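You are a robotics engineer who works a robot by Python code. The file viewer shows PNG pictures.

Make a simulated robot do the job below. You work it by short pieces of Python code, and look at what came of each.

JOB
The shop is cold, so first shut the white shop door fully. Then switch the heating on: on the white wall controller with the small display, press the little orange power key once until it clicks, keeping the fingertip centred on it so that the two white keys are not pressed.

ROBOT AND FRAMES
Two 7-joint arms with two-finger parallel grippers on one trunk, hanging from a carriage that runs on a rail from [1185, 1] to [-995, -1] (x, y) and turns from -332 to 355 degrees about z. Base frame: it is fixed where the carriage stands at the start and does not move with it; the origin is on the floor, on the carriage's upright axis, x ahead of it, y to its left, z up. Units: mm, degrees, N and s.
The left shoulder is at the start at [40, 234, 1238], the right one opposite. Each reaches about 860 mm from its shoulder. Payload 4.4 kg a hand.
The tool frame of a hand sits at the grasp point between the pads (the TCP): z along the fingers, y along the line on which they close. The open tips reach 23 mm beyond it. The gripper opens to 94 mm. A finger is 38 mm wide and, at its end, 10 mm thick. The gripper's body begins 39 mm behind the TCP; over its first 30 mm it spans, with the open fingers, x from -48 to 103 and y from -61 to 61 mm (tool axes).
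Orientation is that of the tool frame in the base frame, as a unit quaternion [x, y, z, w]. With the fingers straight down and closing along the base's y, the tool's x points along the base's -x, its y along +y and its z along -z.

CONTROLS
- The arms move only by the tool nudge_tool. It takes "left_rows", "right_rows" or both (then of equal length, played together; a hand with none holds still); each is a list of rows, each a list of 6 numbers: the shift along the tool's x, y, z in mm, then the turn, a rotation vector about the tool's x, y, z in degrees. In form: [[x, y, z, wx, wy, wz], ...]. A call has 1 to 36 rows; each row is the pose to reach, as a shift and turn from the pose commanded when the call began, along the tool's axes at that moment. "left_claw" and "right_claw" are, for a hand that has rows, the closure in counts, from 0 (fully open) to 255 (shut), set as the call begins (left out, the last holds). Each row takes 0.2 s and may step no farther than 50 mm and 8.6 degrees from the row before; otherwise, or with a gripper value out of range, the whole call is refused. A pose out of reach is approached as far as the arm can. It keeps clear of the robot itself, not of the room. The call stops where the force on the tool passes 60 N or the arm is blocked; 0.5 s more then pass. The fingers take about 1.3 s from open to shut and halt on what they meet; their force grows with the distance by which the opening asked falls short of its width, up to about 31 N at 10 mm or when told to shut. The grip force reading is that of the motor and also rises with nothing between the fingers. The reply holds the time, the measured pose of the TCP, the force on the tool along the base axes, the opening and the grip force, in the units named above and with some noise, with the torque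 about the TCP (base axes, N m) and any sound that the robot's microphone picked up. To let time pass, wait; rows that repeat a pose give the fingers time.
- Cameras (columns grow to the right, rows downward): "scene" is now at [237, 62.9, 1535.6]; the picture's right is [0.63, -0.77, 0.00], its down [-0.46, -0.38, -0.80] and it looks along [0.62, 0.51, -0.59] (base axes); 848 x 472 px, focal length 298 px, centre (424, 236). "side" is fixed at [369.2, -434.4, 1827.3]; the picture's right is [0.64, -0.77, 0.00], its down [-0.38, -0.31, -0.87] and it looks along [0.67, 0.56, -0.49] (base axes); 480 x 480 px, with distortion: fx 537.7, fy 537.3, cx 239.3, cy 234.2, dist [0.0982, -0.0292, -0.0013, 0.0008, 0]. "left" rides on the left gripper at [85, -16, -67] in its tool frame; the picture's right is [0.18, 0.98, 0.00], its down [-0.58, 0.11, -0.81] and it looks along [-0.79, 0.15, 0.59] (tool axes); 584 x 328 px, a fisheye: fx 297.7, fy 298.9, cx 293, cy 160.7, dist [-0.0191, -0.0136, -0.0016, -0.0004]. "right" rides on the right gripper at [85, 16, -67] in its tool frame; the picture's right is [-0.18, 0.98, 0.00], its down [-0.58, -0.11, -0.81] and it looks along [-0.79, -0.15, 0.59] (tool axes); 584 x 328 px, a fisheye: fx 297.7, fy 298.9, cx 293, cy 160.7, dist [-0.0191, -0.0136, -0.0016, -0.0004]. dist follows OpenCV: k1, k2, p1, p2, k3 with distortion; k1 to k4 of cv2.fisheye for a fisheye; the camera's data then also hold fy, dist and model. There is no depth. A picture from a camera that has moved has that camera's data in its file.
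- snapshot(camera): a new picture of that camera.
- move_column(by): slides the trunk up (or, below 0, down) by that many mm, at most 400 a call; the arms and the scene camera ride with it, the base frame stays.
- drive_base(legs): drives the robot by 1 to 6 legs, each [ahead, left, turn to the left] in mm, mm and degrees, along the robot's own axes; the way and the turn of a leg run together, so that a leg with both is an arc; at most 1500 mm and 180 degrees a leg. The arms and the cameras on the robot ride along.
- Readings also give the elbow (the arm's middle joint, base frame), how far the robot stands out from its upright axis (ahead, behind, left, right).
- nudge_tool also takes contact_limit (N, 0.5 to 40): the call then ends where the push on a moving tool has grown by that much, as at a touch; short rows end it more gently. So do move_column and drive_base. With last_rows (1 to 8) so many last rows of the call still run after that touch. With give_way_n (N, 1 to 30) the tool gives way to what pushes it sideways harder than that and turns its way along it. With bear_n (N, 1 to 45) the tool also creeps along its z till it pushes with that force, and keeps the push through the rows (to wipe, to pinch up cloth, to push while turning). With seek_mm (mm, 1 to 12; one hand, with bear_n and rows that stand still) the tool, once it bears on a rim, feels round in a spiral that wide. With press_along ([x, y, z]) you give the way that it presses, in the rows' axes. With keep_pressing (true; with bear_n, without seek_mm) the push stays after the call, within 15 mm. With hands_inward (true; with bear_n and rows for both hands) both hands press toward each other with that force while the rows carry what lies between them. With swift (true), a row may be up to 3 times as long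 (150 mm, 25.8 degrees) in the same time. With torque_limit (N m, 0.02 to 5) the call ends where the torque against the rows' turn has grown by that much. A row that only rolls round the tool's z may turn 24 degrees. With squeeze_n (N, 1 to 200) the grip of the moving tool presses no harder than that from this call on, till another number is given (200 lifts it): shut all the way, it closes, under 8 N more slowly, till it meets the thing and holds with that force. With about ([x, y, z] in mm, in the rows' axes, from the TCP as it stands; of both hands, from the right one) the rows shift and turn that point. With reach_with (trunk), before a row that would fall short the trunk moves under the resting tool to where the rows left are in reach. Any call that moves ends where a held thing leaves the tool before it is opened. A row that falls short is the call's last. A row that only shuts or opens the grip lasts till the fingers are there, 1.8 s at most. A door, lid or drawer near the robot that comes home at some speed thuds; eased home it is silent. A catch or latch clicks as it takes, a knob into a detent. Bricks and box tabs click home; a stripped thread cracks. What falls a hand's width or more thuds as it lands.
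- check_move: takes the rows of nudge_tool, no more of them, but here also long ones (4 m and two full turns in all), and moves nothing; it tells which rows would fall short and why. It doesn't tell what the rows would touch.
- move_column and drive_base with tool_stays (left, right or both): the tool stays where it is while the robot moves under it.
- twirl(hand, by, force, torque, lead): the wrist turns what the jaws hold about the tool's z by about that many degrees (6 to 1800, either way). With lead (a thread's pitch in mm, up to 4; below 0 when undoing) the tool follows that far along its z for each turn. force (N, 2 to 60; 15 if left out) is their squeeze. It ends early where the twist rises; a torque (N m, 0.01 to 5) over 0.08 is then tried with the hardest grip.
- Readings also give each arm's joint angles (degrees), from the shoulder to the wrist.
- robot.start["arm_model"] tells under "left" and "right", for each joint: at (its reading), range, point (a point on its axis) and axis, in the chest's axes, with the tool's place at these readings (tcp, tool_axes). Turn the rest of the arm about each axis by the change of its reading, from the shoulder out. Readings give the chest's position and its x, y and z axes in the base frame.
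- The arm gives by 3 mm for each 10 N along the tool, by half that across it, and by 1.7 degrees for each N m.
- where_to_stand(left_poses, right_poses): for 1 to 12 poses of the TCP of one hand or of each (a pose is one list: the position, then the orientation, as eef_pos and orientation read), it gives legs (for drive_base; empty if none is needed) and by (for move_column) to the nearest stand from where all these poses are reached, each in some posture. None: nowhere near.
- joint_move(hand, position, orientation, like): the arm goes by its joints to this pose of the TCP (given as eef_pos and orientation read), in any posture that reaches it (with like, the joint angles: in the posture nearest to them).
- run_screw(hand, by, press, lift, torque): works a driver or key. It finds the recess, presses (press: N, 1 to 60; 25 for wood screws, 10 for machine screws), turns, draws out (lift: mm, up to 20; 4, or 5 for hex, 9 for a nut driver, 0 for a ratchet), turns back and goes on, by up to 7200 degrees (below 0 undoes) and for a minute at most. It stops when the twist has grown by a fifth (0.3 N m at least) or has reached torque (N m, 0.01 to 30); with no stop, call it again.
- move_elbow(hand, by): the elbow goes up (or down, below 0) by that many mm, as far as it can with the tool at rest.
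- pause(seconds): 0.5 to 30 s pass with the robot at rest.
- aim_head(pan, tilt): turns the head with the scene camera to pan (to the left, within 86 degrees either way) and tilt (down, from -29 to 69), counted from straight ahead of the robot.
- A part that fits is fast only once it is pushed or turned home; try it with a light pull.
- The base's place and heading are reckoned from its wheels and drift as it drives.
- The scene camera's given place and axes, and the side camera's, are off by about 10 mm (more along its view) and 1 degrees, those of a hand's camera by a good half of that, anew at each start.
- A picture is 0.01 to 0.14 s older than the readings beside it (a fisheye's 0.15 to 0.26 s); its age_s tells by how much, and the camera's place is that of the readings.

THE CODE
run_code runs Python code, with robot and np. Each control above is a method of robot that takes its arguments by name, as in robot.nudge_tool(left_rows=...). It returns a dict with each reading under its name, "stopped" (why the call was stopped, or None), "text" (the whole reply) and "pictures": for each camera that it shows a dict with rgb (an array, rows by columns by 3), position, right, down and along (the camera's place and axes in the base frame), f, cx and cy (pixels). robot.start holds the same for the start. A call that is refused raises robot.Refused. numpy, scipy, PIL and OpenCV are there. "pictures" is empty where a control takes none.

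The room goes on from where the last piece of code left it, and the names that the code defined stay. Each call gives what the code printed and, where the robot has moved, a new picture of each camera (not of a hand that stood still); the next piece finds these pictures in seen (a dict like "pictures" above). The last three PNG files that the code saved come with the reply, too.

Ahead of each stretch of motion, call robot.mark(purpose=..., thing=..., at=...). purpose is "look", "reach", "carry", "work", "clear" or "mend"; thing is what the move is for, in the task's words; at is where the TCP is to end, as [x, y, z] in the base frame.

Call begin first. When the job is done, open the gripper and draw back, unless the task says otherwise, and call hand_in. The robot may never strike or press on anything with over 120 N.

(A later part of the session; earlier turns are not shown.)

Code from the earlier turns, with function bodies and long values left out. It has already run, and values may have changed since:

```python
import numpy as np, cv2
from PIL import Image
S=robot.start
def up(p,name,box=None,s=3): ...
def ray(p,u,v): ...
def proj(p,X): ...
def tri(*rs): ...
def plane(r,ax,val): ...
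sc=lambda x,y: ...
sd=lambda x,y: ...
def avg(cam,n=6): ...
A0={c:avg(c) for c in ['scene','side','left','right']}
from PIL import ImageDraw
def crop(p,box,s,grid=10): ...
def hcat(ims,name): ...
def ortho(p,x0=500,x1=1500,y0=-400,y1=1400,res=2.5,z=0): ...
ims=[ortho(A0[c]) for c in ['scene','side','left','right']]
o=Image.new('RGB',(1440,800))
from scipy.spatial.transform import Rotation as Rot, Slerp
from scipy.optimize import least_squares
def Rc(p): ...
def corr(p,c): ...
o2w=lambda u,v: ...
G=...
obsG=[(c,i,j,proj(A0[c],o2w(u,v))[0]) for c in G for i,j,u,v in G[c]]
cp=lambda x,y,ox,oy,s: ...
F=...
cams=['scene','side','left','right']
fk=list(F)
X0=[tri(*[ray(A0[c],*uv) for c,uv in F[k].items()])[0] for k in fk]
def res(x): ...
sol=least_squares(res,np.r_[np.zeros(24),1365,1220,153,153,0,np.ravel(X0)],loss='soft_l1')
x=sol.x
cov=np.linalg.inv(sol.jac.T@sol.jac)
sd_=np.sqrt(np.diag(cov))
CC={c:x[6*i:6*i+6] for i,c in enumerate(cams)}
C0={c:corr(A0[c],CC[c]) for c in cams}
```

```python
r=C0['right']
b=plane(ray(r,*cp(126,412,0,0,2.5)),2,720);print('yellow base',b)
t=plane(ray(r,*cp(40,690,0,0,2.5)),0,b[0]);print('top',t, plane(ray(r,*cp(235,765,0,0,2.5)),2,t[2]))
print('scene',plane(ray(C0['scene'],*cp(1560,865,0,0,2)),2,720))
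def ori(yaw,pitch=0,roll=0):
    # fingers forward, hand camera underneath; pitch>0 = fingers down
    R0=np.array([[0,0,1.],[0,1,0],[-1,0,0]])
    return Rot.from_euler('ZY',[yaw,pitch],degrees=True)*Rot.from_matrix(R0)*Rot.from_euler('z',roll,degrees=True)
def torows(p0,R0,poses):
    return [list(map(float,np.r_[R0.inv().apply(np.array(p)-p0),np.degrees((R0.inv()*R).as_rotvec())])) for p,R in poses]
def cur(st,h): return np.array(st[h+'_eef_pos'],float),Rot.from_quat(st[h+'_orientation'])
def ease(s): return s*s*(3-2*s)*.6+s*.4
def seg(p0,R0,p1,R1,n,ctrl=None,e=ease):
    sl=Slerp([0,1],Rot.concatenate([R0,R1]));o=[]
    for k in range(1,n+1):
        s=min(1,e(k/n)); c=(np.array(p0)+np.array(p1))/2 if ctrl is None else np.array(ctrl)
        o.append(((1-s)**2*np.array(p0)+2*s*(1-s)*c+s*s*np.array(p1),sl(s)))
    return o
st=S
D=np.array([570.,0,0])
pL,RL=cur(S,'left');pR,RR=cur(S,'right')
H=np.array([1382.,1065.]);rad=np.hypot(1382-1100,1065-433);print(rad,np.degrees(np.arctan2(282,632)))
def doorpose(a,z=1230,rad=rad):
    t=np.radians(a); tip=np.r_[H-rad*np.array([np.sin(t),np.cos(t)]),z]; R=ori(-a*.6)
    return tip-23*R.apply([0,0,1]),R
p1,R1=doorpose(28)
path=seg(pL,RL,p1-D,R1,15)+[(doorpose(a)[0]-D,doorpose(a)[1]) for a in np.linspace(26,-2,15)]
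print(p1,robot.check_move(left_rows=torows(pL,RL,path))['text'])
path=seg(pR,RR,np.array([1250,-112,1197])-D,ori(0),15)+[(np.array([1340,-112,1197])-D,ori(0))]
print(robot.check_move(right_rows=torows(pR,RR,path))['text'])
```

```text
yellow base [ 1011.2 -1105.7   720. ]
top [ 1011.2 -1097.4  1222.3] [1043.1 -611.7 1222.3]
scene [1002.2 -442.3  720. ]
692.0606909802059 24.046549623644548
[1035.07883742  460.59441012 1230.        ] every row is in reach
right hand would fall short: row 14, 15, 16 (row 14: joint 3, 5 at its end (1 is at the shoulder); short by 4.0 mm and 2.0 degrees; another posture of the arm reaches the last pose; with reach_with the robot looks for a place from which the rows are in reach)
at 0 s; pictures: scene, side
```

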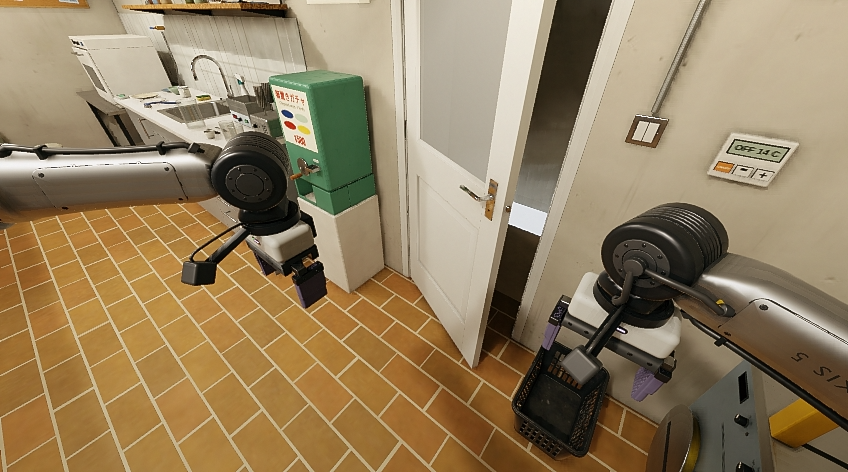

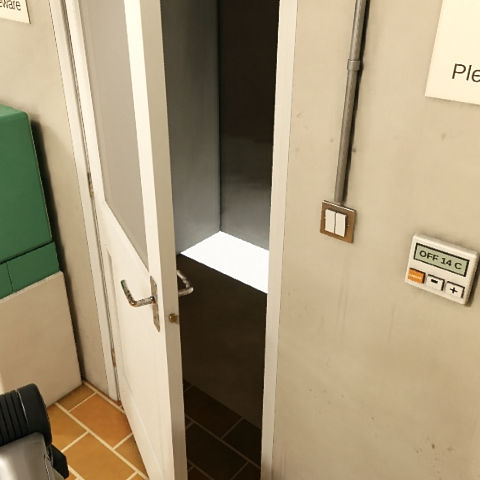

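```python
AM=S['arm_model']
def fk(h,q):
    m=AM[h];R=np.eye(3);t=np.zeros(3);pts=[]
    for i in range(7):
        a=np.array(m['axis'][i]);a=a/np.linalg.norm(a);p=np.array(m['point'][i])
        pts.append(R@p+t)
        Ri=Rot.from_rotvec(a*np.radians(q[i]-m['at'][i])).as_matrix()
        t=R@(p-Ri@p)+t;R=R@Ri
    return R@np.array(m['tcp'])+t,Rot.from_matrix(R@np.array(m['tool_axes']).T),np.array(pts)
def ik(h,p,R,q0,w=.02,el=None):
    lo,hi=np.array(AM[h]['range']).T
    def f(q):
        a,b,pts=fk(h,q); r=np.r_[a-p,np.degrees((b.inv()*R).as_rotvec())*4,w*(q-q0)]
        return r
    s=least_squares(f,np.clip(q0,lo+4,hi-4),bounds=(lo+3,hi-3)); return s.x,np.linalg.norm(s.fun[:6])
ch=np.array([570,0,1237.6])
q0=np.array(AM['right']['at'])
rng=np.random.default_rng(0)
for roll in (0,180):
  for seed in ([q0,[70,10,-80,70,0,-50,0],[70,10,-80,70,-170,50,0],[40,20,-30,70,0,-50,-100],[40,20,-30,70,0,-50,100],[110,10,-120,70,-150,50,100]]):
    q,e=ik('right',np.array([1300,-112,1197])-ch,ori(0,0,roll),np.array(seed,float))
    print(roll,q.round(),round(e,1),(fk('right',q)[2][3]+ch).round())
q=np.array(AM['left']['at'])
for p,R in seg(pL,RL,p1-D,R1,15)+[(doorpose(a)[0]-D,doorpose(a)[1]) for a in np.linspace(26,-2,5)]:
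    q,e=ik('left',p-[0,0,1237.6],R,q)
print(q.round(),e)
l=C0['left'];print('yellow in left',plane(ray(l,*cp(68,316,0,0,2.5)),2,720),plane(ray(l,*cp(2,510,0,0,2.5)),0,1005))
for Y in (-442,-1100): print(proj(C0['right'],[[1005,Y,720],[1005,Y,1222]])*2.5, proj(C0['scene'],[[1005,Y,720],[1005,Y,900],[1005,Y,1222]])*2)
```

```text
0 [ 120.    9. -144.   88. -161.   59.  -46.] 23.8 [ 945. -276. 1403.]
0 [ 54.  13. -38.  89. -16. -54.  48.] 0.0 [ 922. -299. 1038.]
0 [ 120.    9. -144.   88. -161.   59.  -46.] 23.8 [ 945. -276. 1403.]
0 [ 43. -20.   3.  89. -17. -42.  -4.] 0.0 [ 875. -108. 1003.]
0 [ 62.  21. -53.  89. -13. -57.  62.] 0.0 [ 935. -342. 1084.]
0 [ 120.    9. -144.   88. -161.   59.  -46.] 23.8 [ 945. -276. 1403.]
180 [  43.  -20.   12.   87. -161.   34.  -39.] 63.5 [ 872. -113.  997.]
180 [ 104.   24. -118.   89.    2.  -62.  -66.] 0.0 [ 957. -361. 1308.]
180 [ 120.    9. -144.   88. -161.   59.  134.] 23.8 [ 945. -276. 1403.]
180 [  58.   17.  -46.   89.  -15.  -56. -124.] 0.0 [ 930. -325. 1062.]
180 [ 43. -20.   5.  90. -11. -42. 169.] 12.4 [ 875. -109. 1003.]
180 [ 120.    9. -144.   88. -161.   59.  134.] 23.8 [ 945. -276. 1403.]
[ 59.  18.  -6.  64.  20. -33.  -3.] 0.00515326899525487
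yellow in left [1004.4 -483.2  720. ] [1005.  -433.2 1047.9]
[[420.05979064 351.1209015 ]
 [321.57905656 783.85041989]] [[1558.74461493  862.29984584]
 [1684.47472511  791.84425367]
 [2069.31119672  576.19279631]]
[[124.59217757 408.67212816]
 [ 35.80574007 687.04895413]] [[2889.79065971 1537.88086576]
 [3639.32552416 1637.80820706]
 [8937.33121396 2344.13375361]]
at 0 s; pictures: none, as the robot has not moved
```

```python
robot.mark(purpose="reach",thing="white shop door",at=[926,418,1214])
st=robot.drive_base(legs=[[550,0,0]])
print(st['text'])
```

```text
clock: 3.0
left_eef_pos: [921.7, 417.8, 1214.9]
left_orientation: [0.001, 1.0, 0.0, 0.0]
left_wrist_force: [0.2, -0.3, 0.4]
left_ft_torque: [-0.01, 0.0, -0.05]
left_gripper_width: 94.0
left_finger_force: 0.1
left_joint angles: [-8.1, 112.2, 17.8, 119.9, 113.5, -86.6, 34.3]
left_elbow: [635.1, 578.5, 1381.2]
right_eef_pos: [1088.0, 24.2, 1192.6]
right_orientation: [0.0, 1.0, -0.001, 0.0]
right_wrist_force: [0.8, 0.7, 0.0]
right_ft_torque: [0.02, 0.01, -0.01]
right_gripper_width: 94.0
right_finger_force: 0.0
right_joint angles: [101.9, 10.2, -88.5, 80.0, -79.0, 95.5, -109.5]
right_elbow: [950.8, -272.8, 1316.8]
trunk travel left (down, up): [-375.0, 395.0]
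robot x, y, heading: [546.4, -2.4, -0.2]
stands out: [593.0, 94.0, 660.0, 335.0]
chest position: [545.6, 0.0, 1238.7]
chest axes: [[1.0, -0.0016, 0.0012], [0.0016, 1.0, -0.0001], [-0.0012, 0.0001, 1.0]]
head pan, tilt: [39.2, 36.4]
at 3 s; pictures: scene, right, left, side
```

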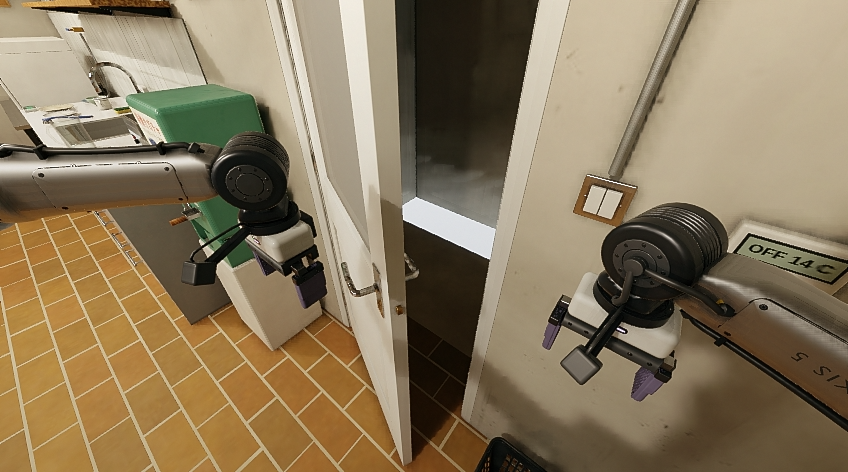

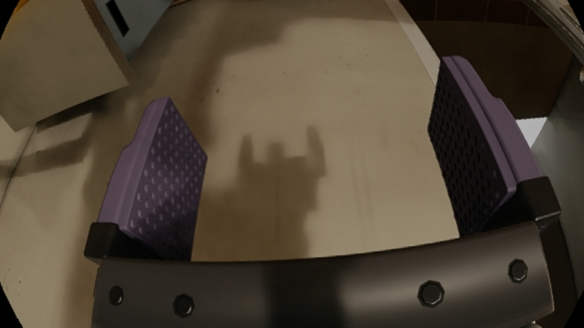

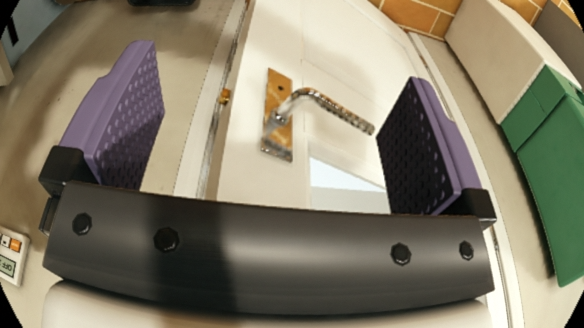

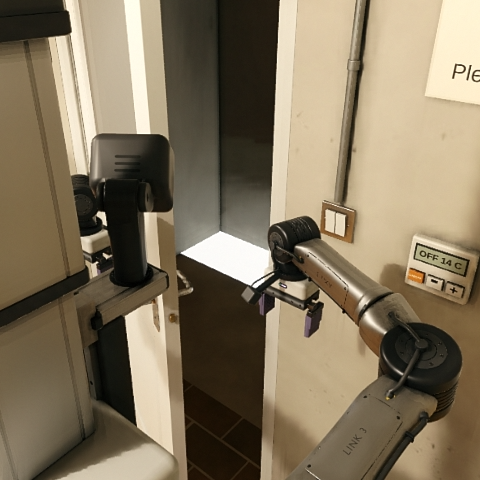

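```python
A1={c:avg(c,4) for c in cams}
C1={c:corr(A1[c],CC[c]) for c in cams}
hcat([crop(A1['scene'],(330,250,420,340),8),crop(A1['left'],(205,55,325,185),7)],'a.png')
hcat([crop(A1['scene'],(560,160,848,310),4),crop(A1['left'],(0,215,50,295),8)],'b.png')
for n,k in enumerate(fk if isinstance(fk,list) else list(F)):
    X=x[29+3*n:32+3*n]; print(k,proj(C1['scene'],X).round(1),proj(C1['left'],X).round(1))
```

```text
orange [[728.5 278.2]] [[  9.8 242.2]]
minus [[764.4 287.4]] [[-2.000e-01  2.399e+02]]
plus [[799.  302.2]] [[ -8.3 233.8]]
dTL [[748.2 236.5]] [[  8.3 275.4]]
dTR [[855.  266.9]] [[-15.4 261.4]]
dBL [[733.5 256. ]] [[ 10.6 259.7]]
dBR [[831.9 286.7]] [[-12.7 247.3]]
ball [[399.6 310.1]] [[227.6  92. ]]
plTL [[373.2 263.5]] [[293.6 157.3]]
plBR [[384.5 319.1]] [[269.   63.3]]
keyhole [[379.6 304.1]] [[282.6  83.5]]
bend [[355.4 295. ]] [[305.9  87.1]]
glassBL [[327.5 177.8]] [[471.4 225.1]]
swBL [[573.1 213.7]] [[ 99.2 279.6]]
doorcorner [[404.4 464. ]] [[275.6 -63.3]]
knob [[765. 898.]] [[  2.  -40.4]]
at 3 s; pictures: a.png, b.png
```

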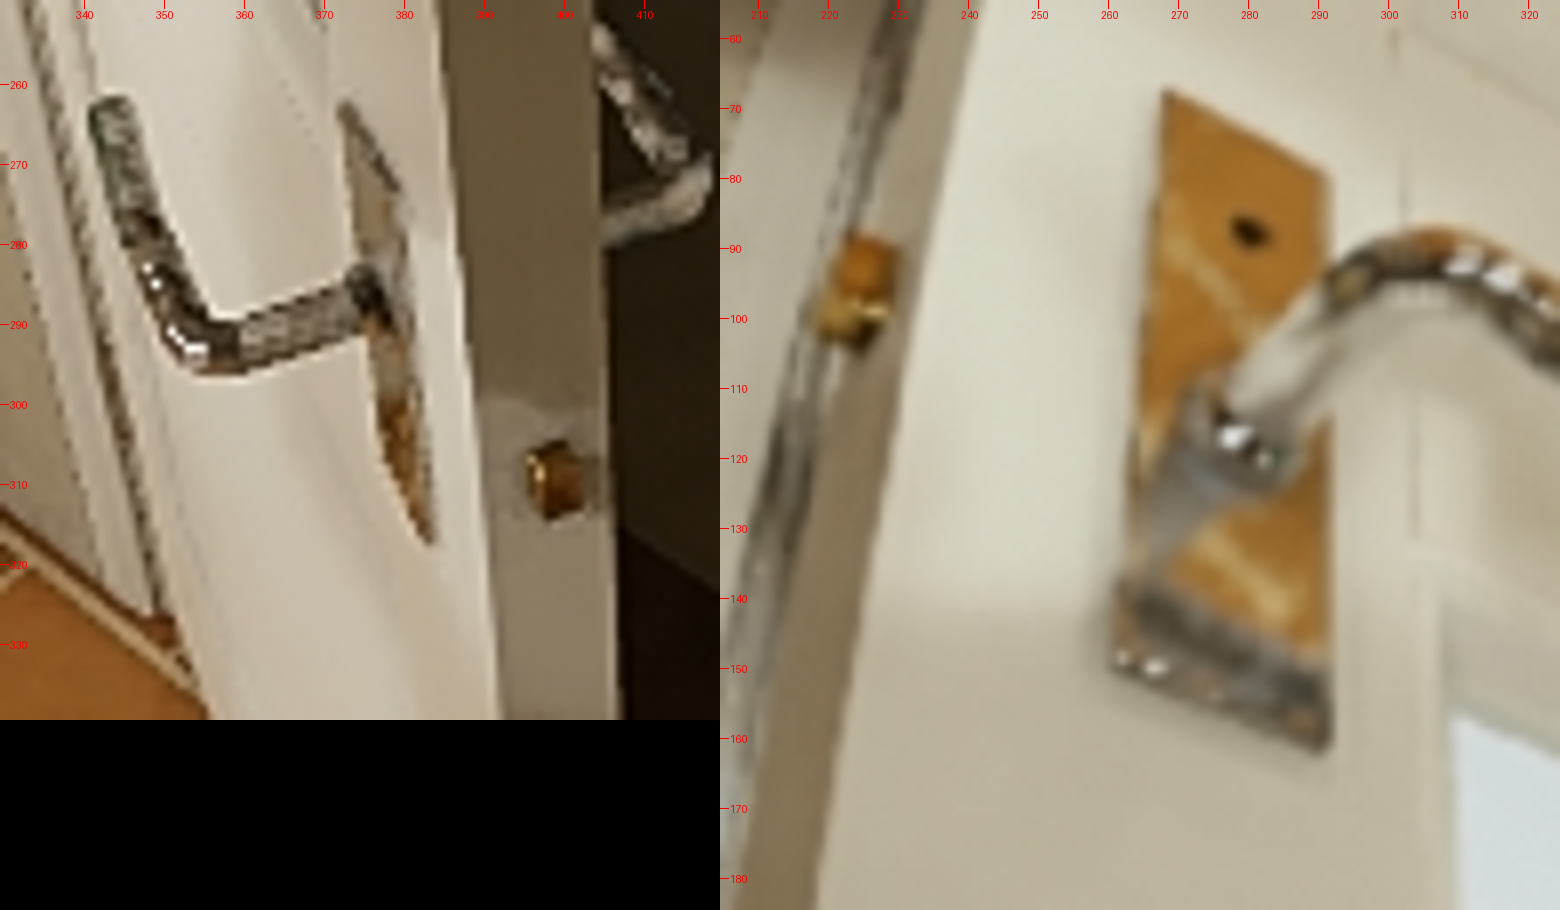

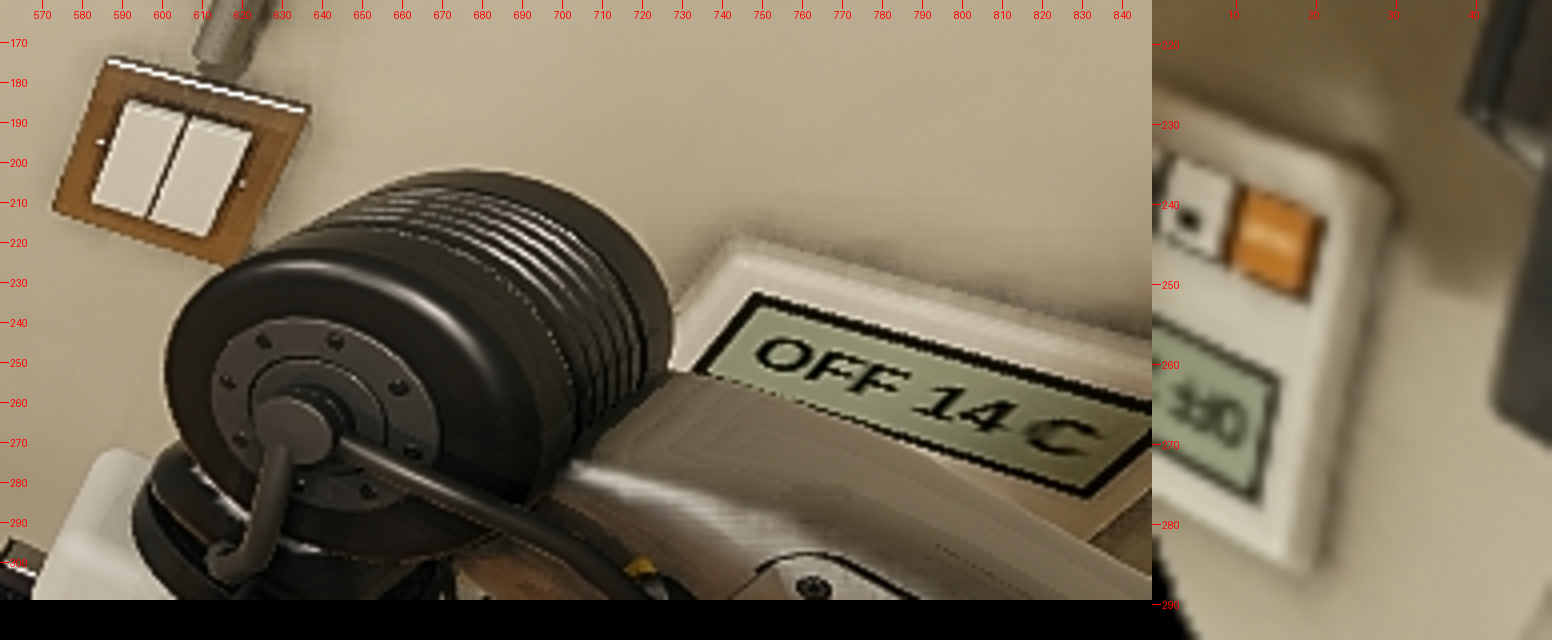

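```python
fk_keys=list(F)
F1={'plTL':{'scene':cp(342,100,330,250,8),'left':cp(1330-720,755,205,55,7)},
'plBR':{'scene':cp(432,546,330,250,8),'left':cp(1163-720,88,205,55,7)},
'keyhole':{'left':cp(1249-720,232,205,55,7)},
'ball':{'scene':cp(556,480,330,250,8),'left':cp(858-720,292,205,55,7)},
'orange':{'left':cp(1270-1152,240,0,215,8)},'minus':{'left':cp(1188-1152,218,0,215,8)},
'dTL':{'scene':cp(753,294,560,160,4),'left':cp(1260-1152,500,0,215,8)},
'dBL':{'left':cp(1279-1152,378,0,215,8)},'dBR':{'scene':cp(1090,497,560,160,4)},'swBL':{'scene':cp(52,210,560,160,4)}}
def drift(p,d):
    q=dict(p);R=Rot.from_euler('z',d[2],degrees=True);c=np.array([546.,0,0])
    q['position']=R.apply(np.array(p['position'])-c)+c+[d[0],d[1],0]
    for a in('right','down','along'):q[a]=R.apply(p[a])
    return q
fkk=fk_keys
def res2(xx):
    fk_=globals()['fk']; globals()['fk']=fkk
    r=list(res(xx[:-3])); globals()['fk']=fk_
    d=xx[-3:]; r+=list(d/[4,3,.3])
    for k in F1:
        n=fkk.index(k)
        for c,uv in F1[k].items():
            i=cams.index(c); r+=list((proj(drift(corr(A1[c],xx[6*i:6*i+6]),d),xx[29+3*n:32+3*n])[0]-uv)/.6)
    return np.array(r)
sol2=least_squares(res2,np.r_[x,0,0,0],loss='soft_l1');x2=sol2.x
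print(x2[:24].reshape(4,6).round(2),x2[24:29].round(2),x2[-3:].round(2))
sd2=np.sqrt(np.diag(np.linalg.inv(sol2.jac.T@sol2.jac)))
d=x2[-3:];Rd=Rot.from_euler('z',-d[2],degrees=True)
W={k:Rd.apply(x2[29+3*n:32+3*n]-[546+d[0],d[1],0])+[546,0,0] for n,k in enumerate(fkk)}
for n,k in enumerate(fkk): print(k,W[k].round(1),sd2[29+3*n:32+3*n].round(1))
CC={c:x2[6*i:6*i+6] for i,c in enumerate(cams)}
C0={c:corr(A0[c],CC[c]) for c in cams};C1={c:corr(A1[c],CC[c]) for c in cams}
for k,a in {'door bottom hinge':(95,838),'jamb R':(396,1015),'jamb R2':(420,1030),'jamb L':(70,825)}.items(): print(k,plane(ray(C0['scene'],*cp(*a,380,0,3)),2,0))
# door face points seen from the left hand
n_=np.array([np.cos(np.radians(24)),-np.sin(np.radians(24)),0])
def ondoor(r): o,dd=r; return (o+dd*((W['keyhole']+3*n_-o)@n_)/(dd@n_)).round(1)
print('edge',ondoor(ray(C1['left'],*cp(820-720,890,205,55,7))),'glass corner',ondoor(ray(C1['left'],*cp(1455-720,712,205,55,7))))
```

```text
[[ 1.86  3.89  5.56 -0.36  1.24  0.23]
 [ 4.79 -2.54 -5.26  0.44  0.33 -0.29]
 [ 7.12 -1.13 -2.03 -0.55  0.04  0.26]
 [-1.1   0.02  3.73 -0.05 -0.04 -0.03]] [1.37405e+03 1.21480e+03 1.55870e+02 1.52610e+02 9.00000e-02] [-0.51 -0.3  -0.04]
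orange [1362.4 -111.6 1197.1] [6.3 5.1 3.7]
minus [1362.  -151.9 1202.1] [6.3 5.1 3.8]
plus [1362.  -192.2 1197.4] [6.7 5.1 4. ]
dTL [1369.8  -99.4 1270.7] [6.4 5.1 3.7]
dTR [1369.3 -205.7 1270.6] [6.8 5.2 3.9]
dBL [1368.7 -100.  1233.6] [6.4 5.1 3.7]
dBR [1367.3 -206.5 1234.2] [6.7 5.2 3.8]
ball [1093.3  366.8 1004.9] [5.6 4.9 3.8]
plTL [1108.6  455.7 1084.5] [5.9 5.2 3.7]
plBR [1091.4  418.1  936. ] [5.7 5.1 4. ]
keyhole [1098.7  438.   969. ] [5.7 5.1 4.1]
bend [1049.4  458.1 1029.9] [6.5 5.9 4.7]
glassBL [1367.5  968.2 1041.4] [10.1 10.5  6.3]
swBL [1385.5  139.8 1206.1] [7.  5.3 4.1]
doorcorner [1085.6  383.8    1.8] [10.   5.9 15.8]
knob [ 889.2 -382.1  683.8] [14.7 12.4 18.5]
door bottom hinge [1395.4 1066.4   -0. ]
jamb R [1392.2  291.     0. ]
jamb R2 [1390.1  240.1    0. ]
jamb L [1391.3 1142.3    0. ]
edge [1076.4  380.5 1138.6] glass corner [1120.8  480.3 1063.6]
at 3 s; pictures: none, as the robot has not moved
```

```python
H=np.array([1391.,1066.]);rad=np.hypot(1391-1100,1066-431);a0=np.degrees(np.arctan2(291,635));print(rad,a0)
dp=lambda a: doorpose(a,1230,rad)
pL,RL=cur(st,'left')
p1,R1=dp(a0+1.5)
reach=seg(pL,RL,p1,R1,14,e=lambda s:.55*s+.45*s*s*(3-2*s))
steps=np.array([.6,.55,.55,.7,.9,1.1,1.3,1.45,1.5,1.55,1.55,1.55,1.5,1.4,1.3,1.2,1.05,.9,.8,.7,.6,.5]);steps*=(a0+1.5-2.6)/steps.sum()
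push=[dp(a) for a in a0+1.5-np.cumsum(steps)]
rows=torows(pL,RL,reach+push)
print(len(rows),push[-1][0],robot.check_move(left_rows=rows)['text'])
robot.mark(purpose="work",thing="white shop door",at=push[-1][0].round().tolist())
st=robot.nudge_tool(left_rows=rows,left_claw=255)
print(st['text'])
```

```text
698.5026843183925 24.62045780826345
36 [1336.32235564  368.84252221 1230.        ] every row is in reach
clock: 10.5
left_eef_pos: [1334.4, 368.1, 1228.6]
left_orientation: [0.009, 0.706, -0.009, 0.708]
left_wrist_force: [0.7, 1.0, -0.2]
left_ft_torque: [0.01, 0.01, -0.03]
left_gripper_width: 0.0
left_finger_force: 21.7
left_joint angles: [56.3, 26.1, -16.4, 71.6, 23.4, -32.7, 8.6]
left_elbow: [883.1, 392.0, 1074.9]
right_eef_pos: [1087.0, 24.6, 1191.4]
right_orientation: [0.0, 1.0, -0.001, 0.0]
right_wrist_force: [-0.1, 0.2, 0.5]
right_ft_torque: [0.01, -0.01, 0.01]
right_gripper_width: 94.0
right_finger_force: 0.0
right_joint angles: [101.8, 10.2, -88.6, 80.2, -79.2, 95.4, -109.4]
right_elbow: [951.2, -268.2, 1314.5]
left joints allow a turn about the tool's z of: [320.0, -310.0]
trunk travel left (down, up): [-375.0, 395.0]
robot x, y, heading: [546.4, -2.4, -0.2]
stands out: [814.0, 94.0, 465.0, 335.0]
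chest position: [544.1, 1.3, 1239.7]
chest axes: [[1.0, -0.0016, 0.0001], [0.0016, 1.0, -0.0001], [-0.0001, 0.0001, 1.0]]
head pan, tilt: [39.3, 36.4]
at 11 s; pictures: scene, left, side
```

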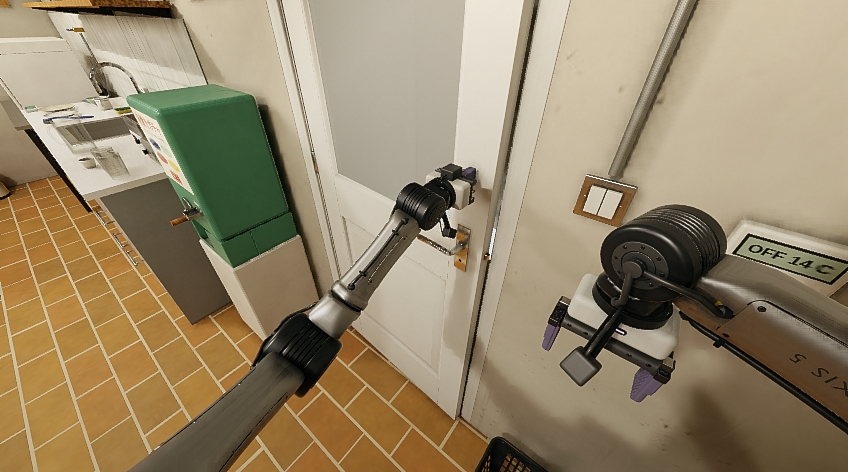

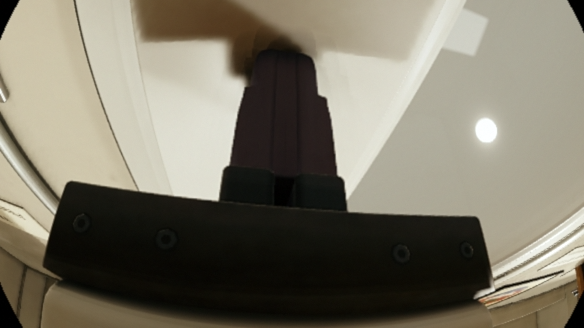

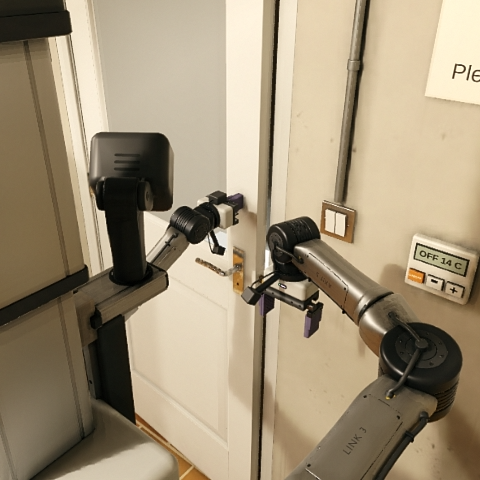

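```python
pL,RL=cur(st,'left')
path=[(pL+[4.*k,-.05*k,0],RL) for k in range(1,19)]
robot.mark(purpose="work",thing="white shop door",at=[1380,367,1229])
st=robot.nudge_tool(left_rows=torows(pL,RL,path),contact_limit=28)
print(st['text'])
```

```text
clock: 13.9
left_eef_pos: [1375.1, 368.2, 1227.9]
left_orientation: [0.009, 0.707, -0.009, 0.707]
left_wrist_force: [-10.0, -1.6, -2.1]
left_ft_torque: [0.06, 0.0, 0.04]
left_gripper_width: 0.0
left_finger_force: 21.7
left_joint angles: [63.6, 23.4, -20.1, 57.3, 27.3, -25.8, 4.0]
left_elbow: [911.6, 372.1, 1111.7]
right_eef_pos: [1085.3, 24.4, 1191.8]
right_orientation: [0.0, 1.0, -0.001, 0.0]
right_wrist_force: [0.8, 0.4, -0.2]
right_ft_torque: [0.01, -0.02, -0.02]
right_gripper_width: 94.0
right_finger_force: 0.1
right_joint angles: [101.8, 10.2, -88.6, 80.1, -79.1, 95.4, -109.4]
right_elbow: [951.2, -268.2, 1314.5]
left joints allow a turn about the tool's z of: [330.0, -300.0]
trunk travel left (down, up): [-377.0, 393.0]
robot x, y, heading: [546.5, -2.4, -0.2]
stands out: [854.0, 94.0, 447.0, 336.0]
chest position: [542.8, 1.1, 1239.8]
chest axes: [[1.0, -0.0017, -0.0012], [0.0017, 1.0, -0.0002], [0.0012, 0.0002, 1.0]]
head pan, tilt: [39.3, 36.4]
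stopped in row 14 (left hand): the force on the tool changed by as much as was asked; the commanded pose now lies on the row's line, as far along as the tool got
at 14 s; pictures: scene, left, side
```

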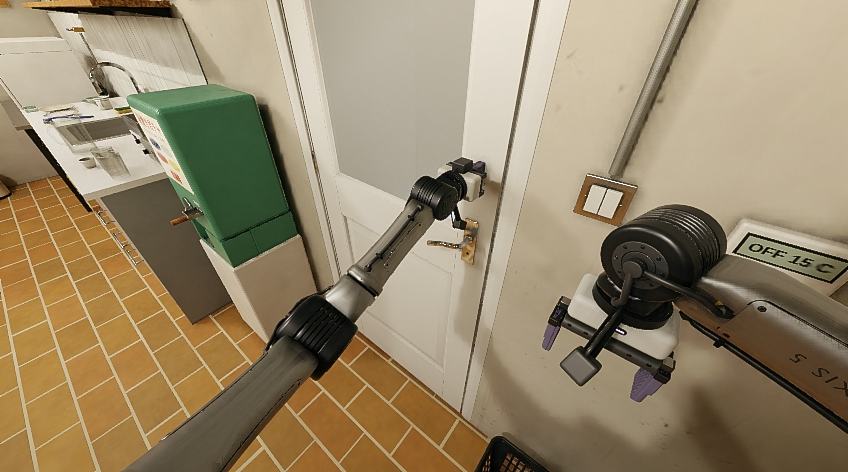

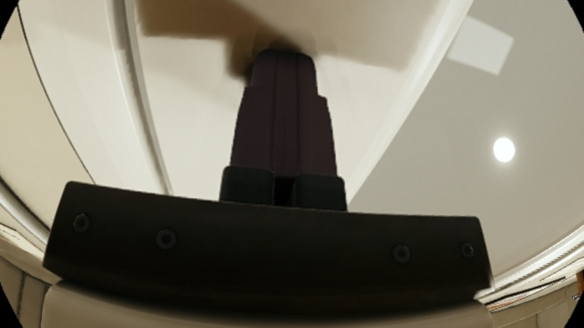

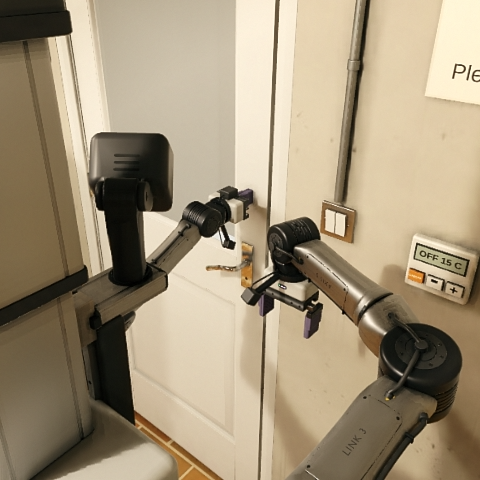

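```python
A2={c:avg(c,4) for c in ['scene','side','left']}
C2={c:corr(A2[c],CC[c]) for c in A2}
hcat([crop(A2['scene'],(415,150,530,290),6),crop(A2['side'],(195,180,300,310),7)],'a.png')
hcat([crop(A2['scene'],(410,340,510,440),7),crop(A2['side'],(220,0,320,100),7)],'b.png')
up(A2['left'],'c.png',None,2.5)
```

```text
at 14 s; pictures: a.png, b.png, c.png
```

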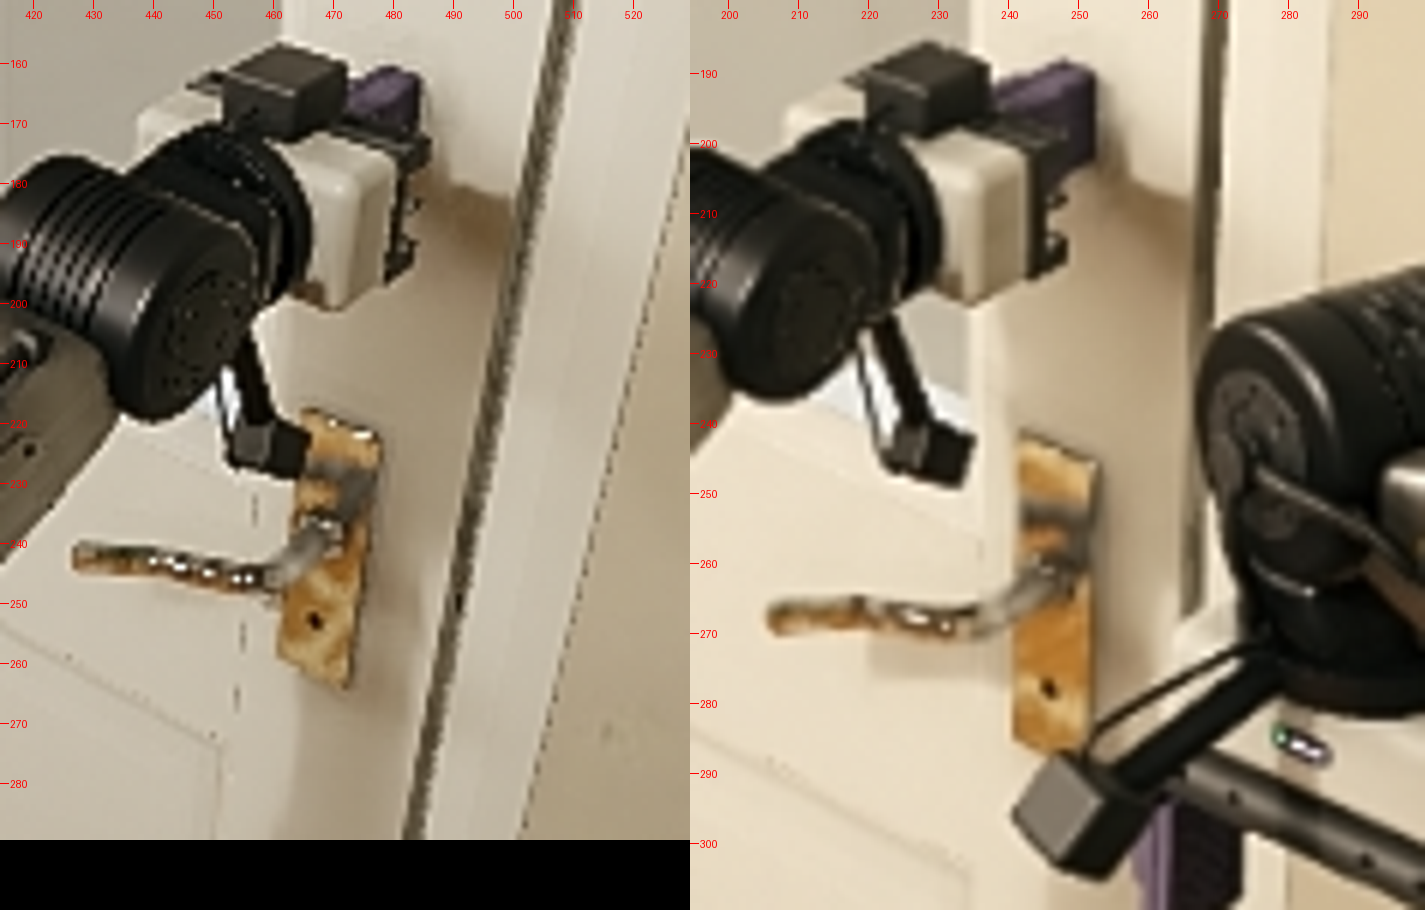

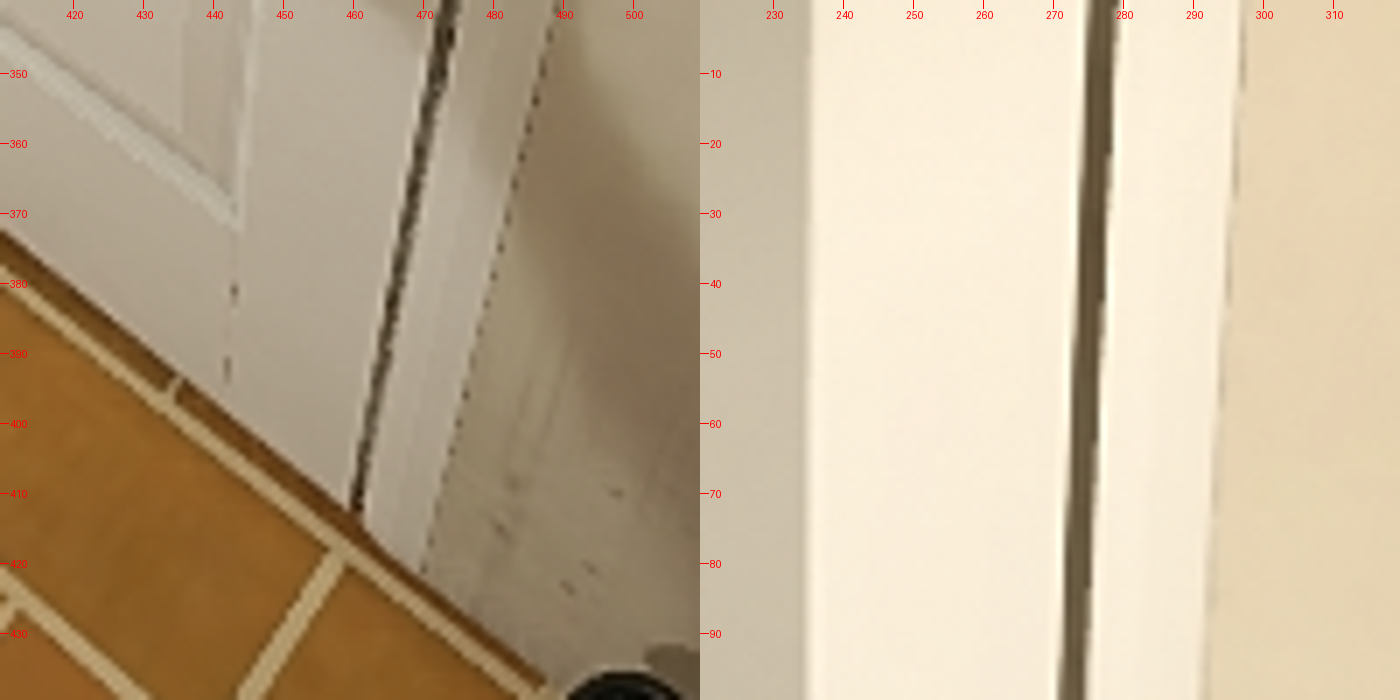

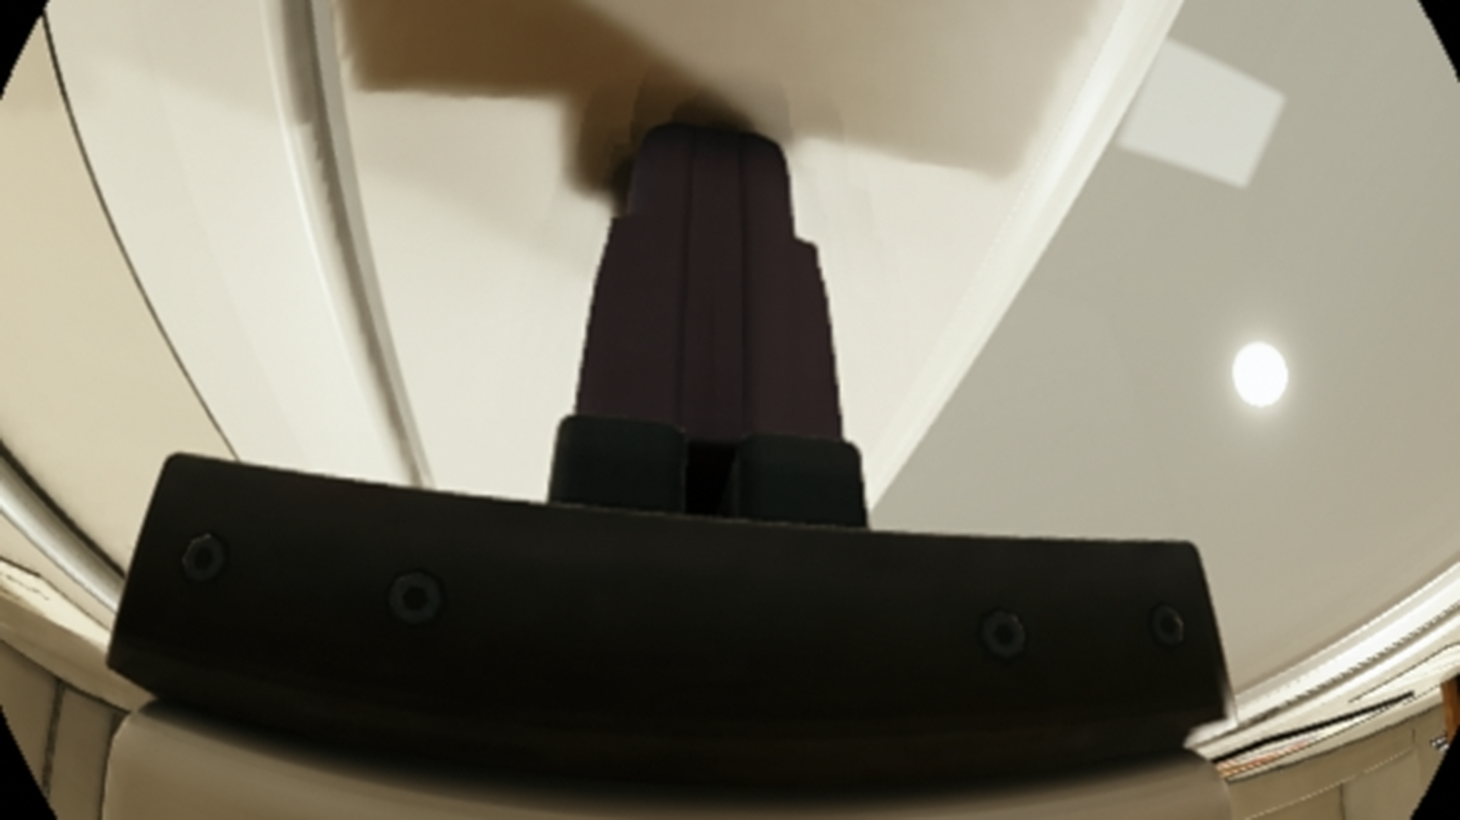

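```python
pL,RL=cur(st,'left')
path=[(pL+[2.*k,0,0],RL) for k in range(1,14)]
robot.mark(purpose="work",thing="white shop door",at=[1383,368,1228])
st=robot.nudge_tool(left_rows=torows(pL,RL,path),contact_limit=36)
print(st['text'])
```

```text
clock: 16.2
left_eef_pos: [1387.5, 367.9, 1228.1]
left_orientation: [0.008, 0.707, -0.008, 0.707]
left_wrist_force: [-5.2, -0.9, -1.8]
left_ft_torque: [0.06, 0.0, 0.05]
left_gripper_width: 0.0
left_finger_force: 21.7
left_joint angles: [66.0, 22.6, -21.6, 52.2, 29.5, -23.4, 2.0]
left_elbow: [918.1, 366.3, 1125.2]
right_eef_pos: [1085.8, 24.5, 1192.0]
right_orientation: [0.0, 1.0, -0.001, 0.0]
right_wrist_force: [0.2, -0.7, -0.4]
right_ft_torque: [-0.03, 0.01, 0.04]
right_gripper_width: 94.0
right_finger_force: 0.0
right_joint angles: [101.8, 10.2, -88.6, 80.1, -79.1, 95.4, -109.4]
right_elbow: [951.2, -268.2, 1314.5]
left joints allow a turn about the tool's z of: [340.0, -300.0]
trunk travel left (down, up): [-377.0, 393.0]
robot x, y, heading: [546.5, -2.4, -0.2]
stands out: [866.0, 94.0, 442.0, 335.0]
chest position: [543.2, 1.2, 1239.8]
chest axes: [[1.0, -0.0018, -0.0007], [0.0018, 1.0, 0.0], [0.0007, 0.0, 1.0]]
head pan, tilt: [39.3, 36.4]
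heard: click, thud
stopped in row 9 (left hand): the force on the tool changed by as much as was asked; the commanded pose now lies on the row's line, as far along as the tool got
at 16 s; pictures: scene, left, side
```

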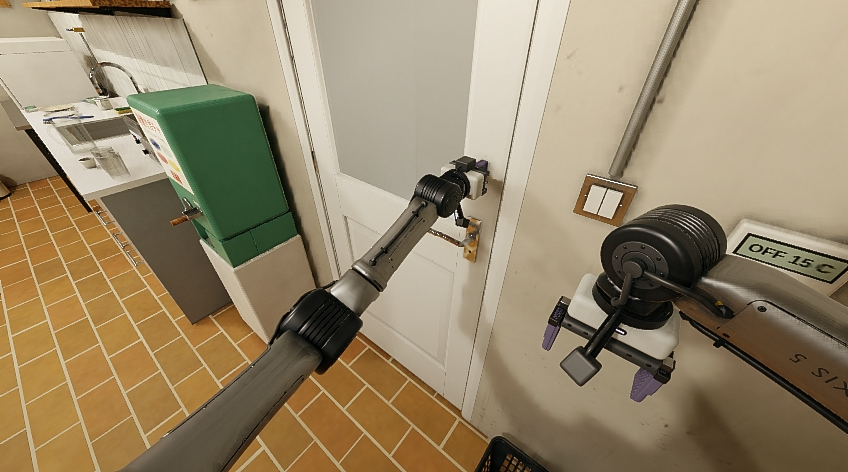

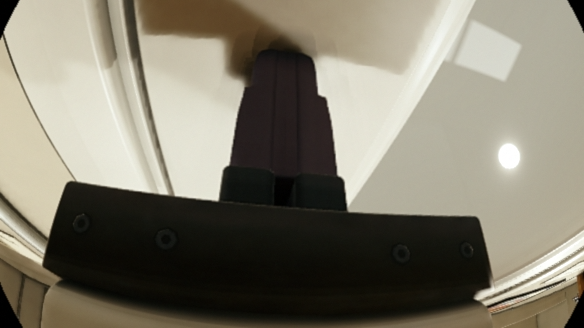

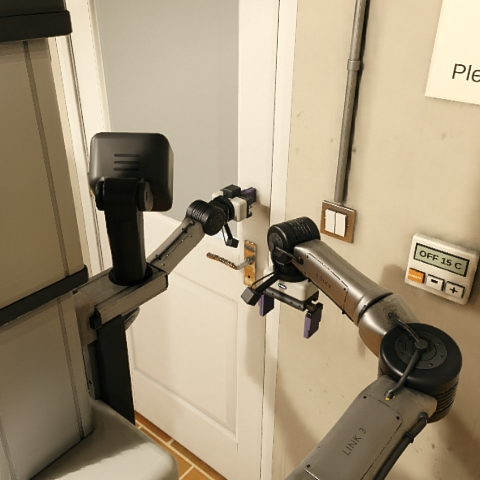

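```python
print(type(fk))
ch=np.array(st['chest position'])
qR=np.array(st['right_joint angles'])
tgt=np.array([1275,-112,1197.])
for seed in ([102,10,-105,88,0,-60,-80],[95,10,-90,88,-10,-60,-90],[104,24,-118,89,2,-62,-66],[85,20,-80,88,-10,-60,-100]):
    q,e=ik('right',tgt-ch,ori(0,0,180),np.array(seed,float)); print(q.round(),round(e,2),(fk('right',q)[2][3]+ch).round())
q1,e=ik('right',tgt-ch,ori(0,0,180),np.array([102,10,-105,88,0,-60,-80.]))
path=[]
for k in range(1,25):
    s=ease(k/24);q=qR+(q1-qR)*s;p,R,pts=fk('right',q);path.append((p+ch,R))
    if k%2==0:print(k,(p+ch).round(),R.apply([0,0,1]).round(2),'cam',(p+ch+R.apply([85,16,-67])).round(),'elbow',(pts[3]+ch).round())
pR,RR=cur(st,'right')
rows=torows(pR,RR,path)
print(robot.check_move(right_rows=rows)['text'])
```

```text
<class 'function'>
[  97.   26. -107.   89.   -1.  -62.  -74.] 0.0 [ 931. -373. 1271.]
[ 87.  28. -92.  89.  -5. -61. -86.] 0.0 [ 928. -381. 1218.]
[ 104.   24. -118.   89.    2.  -62.  -65.] 0.0 [ 931. -359. 1309.]
[ 78.  27. -80.  89.  -8. -60. -95.] 0.0 [ 924. -378. 1176.]
2 [1085.   41. 1186.] [-0.02  0.12 -0.99] cam [1002.   51. 1257.] elbow [ 949. -273. 1315.]
4 [1084.   61. 1183.] [-0.05  0.3  -0.95] cam [1005.   64. 1258.] elbow [ 949. -280. 1312.]
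6 [1087.   84. 1185.] [-0.06  0.51 -0.86] cam [1012.   78. 1265.] elbow [ 948. -289. 1308.]
8 [1096.  105. 1196.] [-0.03  0.71 -0.7 ] cam [1026.   89. 1279.] elbow [ 948. -299. 1304.]
10 [1115.  116. 1213.] [ 0.06  0.86 -0.5 ] cam [1049.   91. 1297.] elbow [ 946. -310. 1299.]
12 [1145.  112. 1231.] [ 0.22  0.93 -0.29] cam [1082.   81. 1315.] elbow [ 944. -321. 1294.]
14 [1182.   91. 1243.] [ 0.43  0.89 -0.11] cam [1120.   56. 1326.] elbow [ 942. -333. 1289.]
16 [1218.   54. 1245.] [0.65 0.76 0.01] cam [1156.   18. 1327.] elbow [ 940. -343. 1285.]
18 [1248.    7. 1238.] [0.83 0.56 0.06] cam [1183.  -25. 1320.] elbow [ 937. -353. 1280.]
20 [1266.  -41. 1224.] [0.94 0.34 0.06] cam [1200.  -68. 1306.] elbow [ 935. -362. 1277.]
22 [1274.  -82. 1209.] [0.99 0.14 0.03] cam [1207. -104. 1293.] elbow [ 932. -368. 1274.]
24 [1275. -112. 1197.] [ 1. -0. -0.] cam [1208. -128. 1282.] elbow [ 931. -373. 1271.]
right hand would fall short: row 24 (row 24: the arm is stretched; short by 8.0 mm and 201.0 degrees; another posture of the arm reaches the last pose; with reach_with the robot looks for a place from which the rows are in reach)
at 16 s; pictures: scene, side
```

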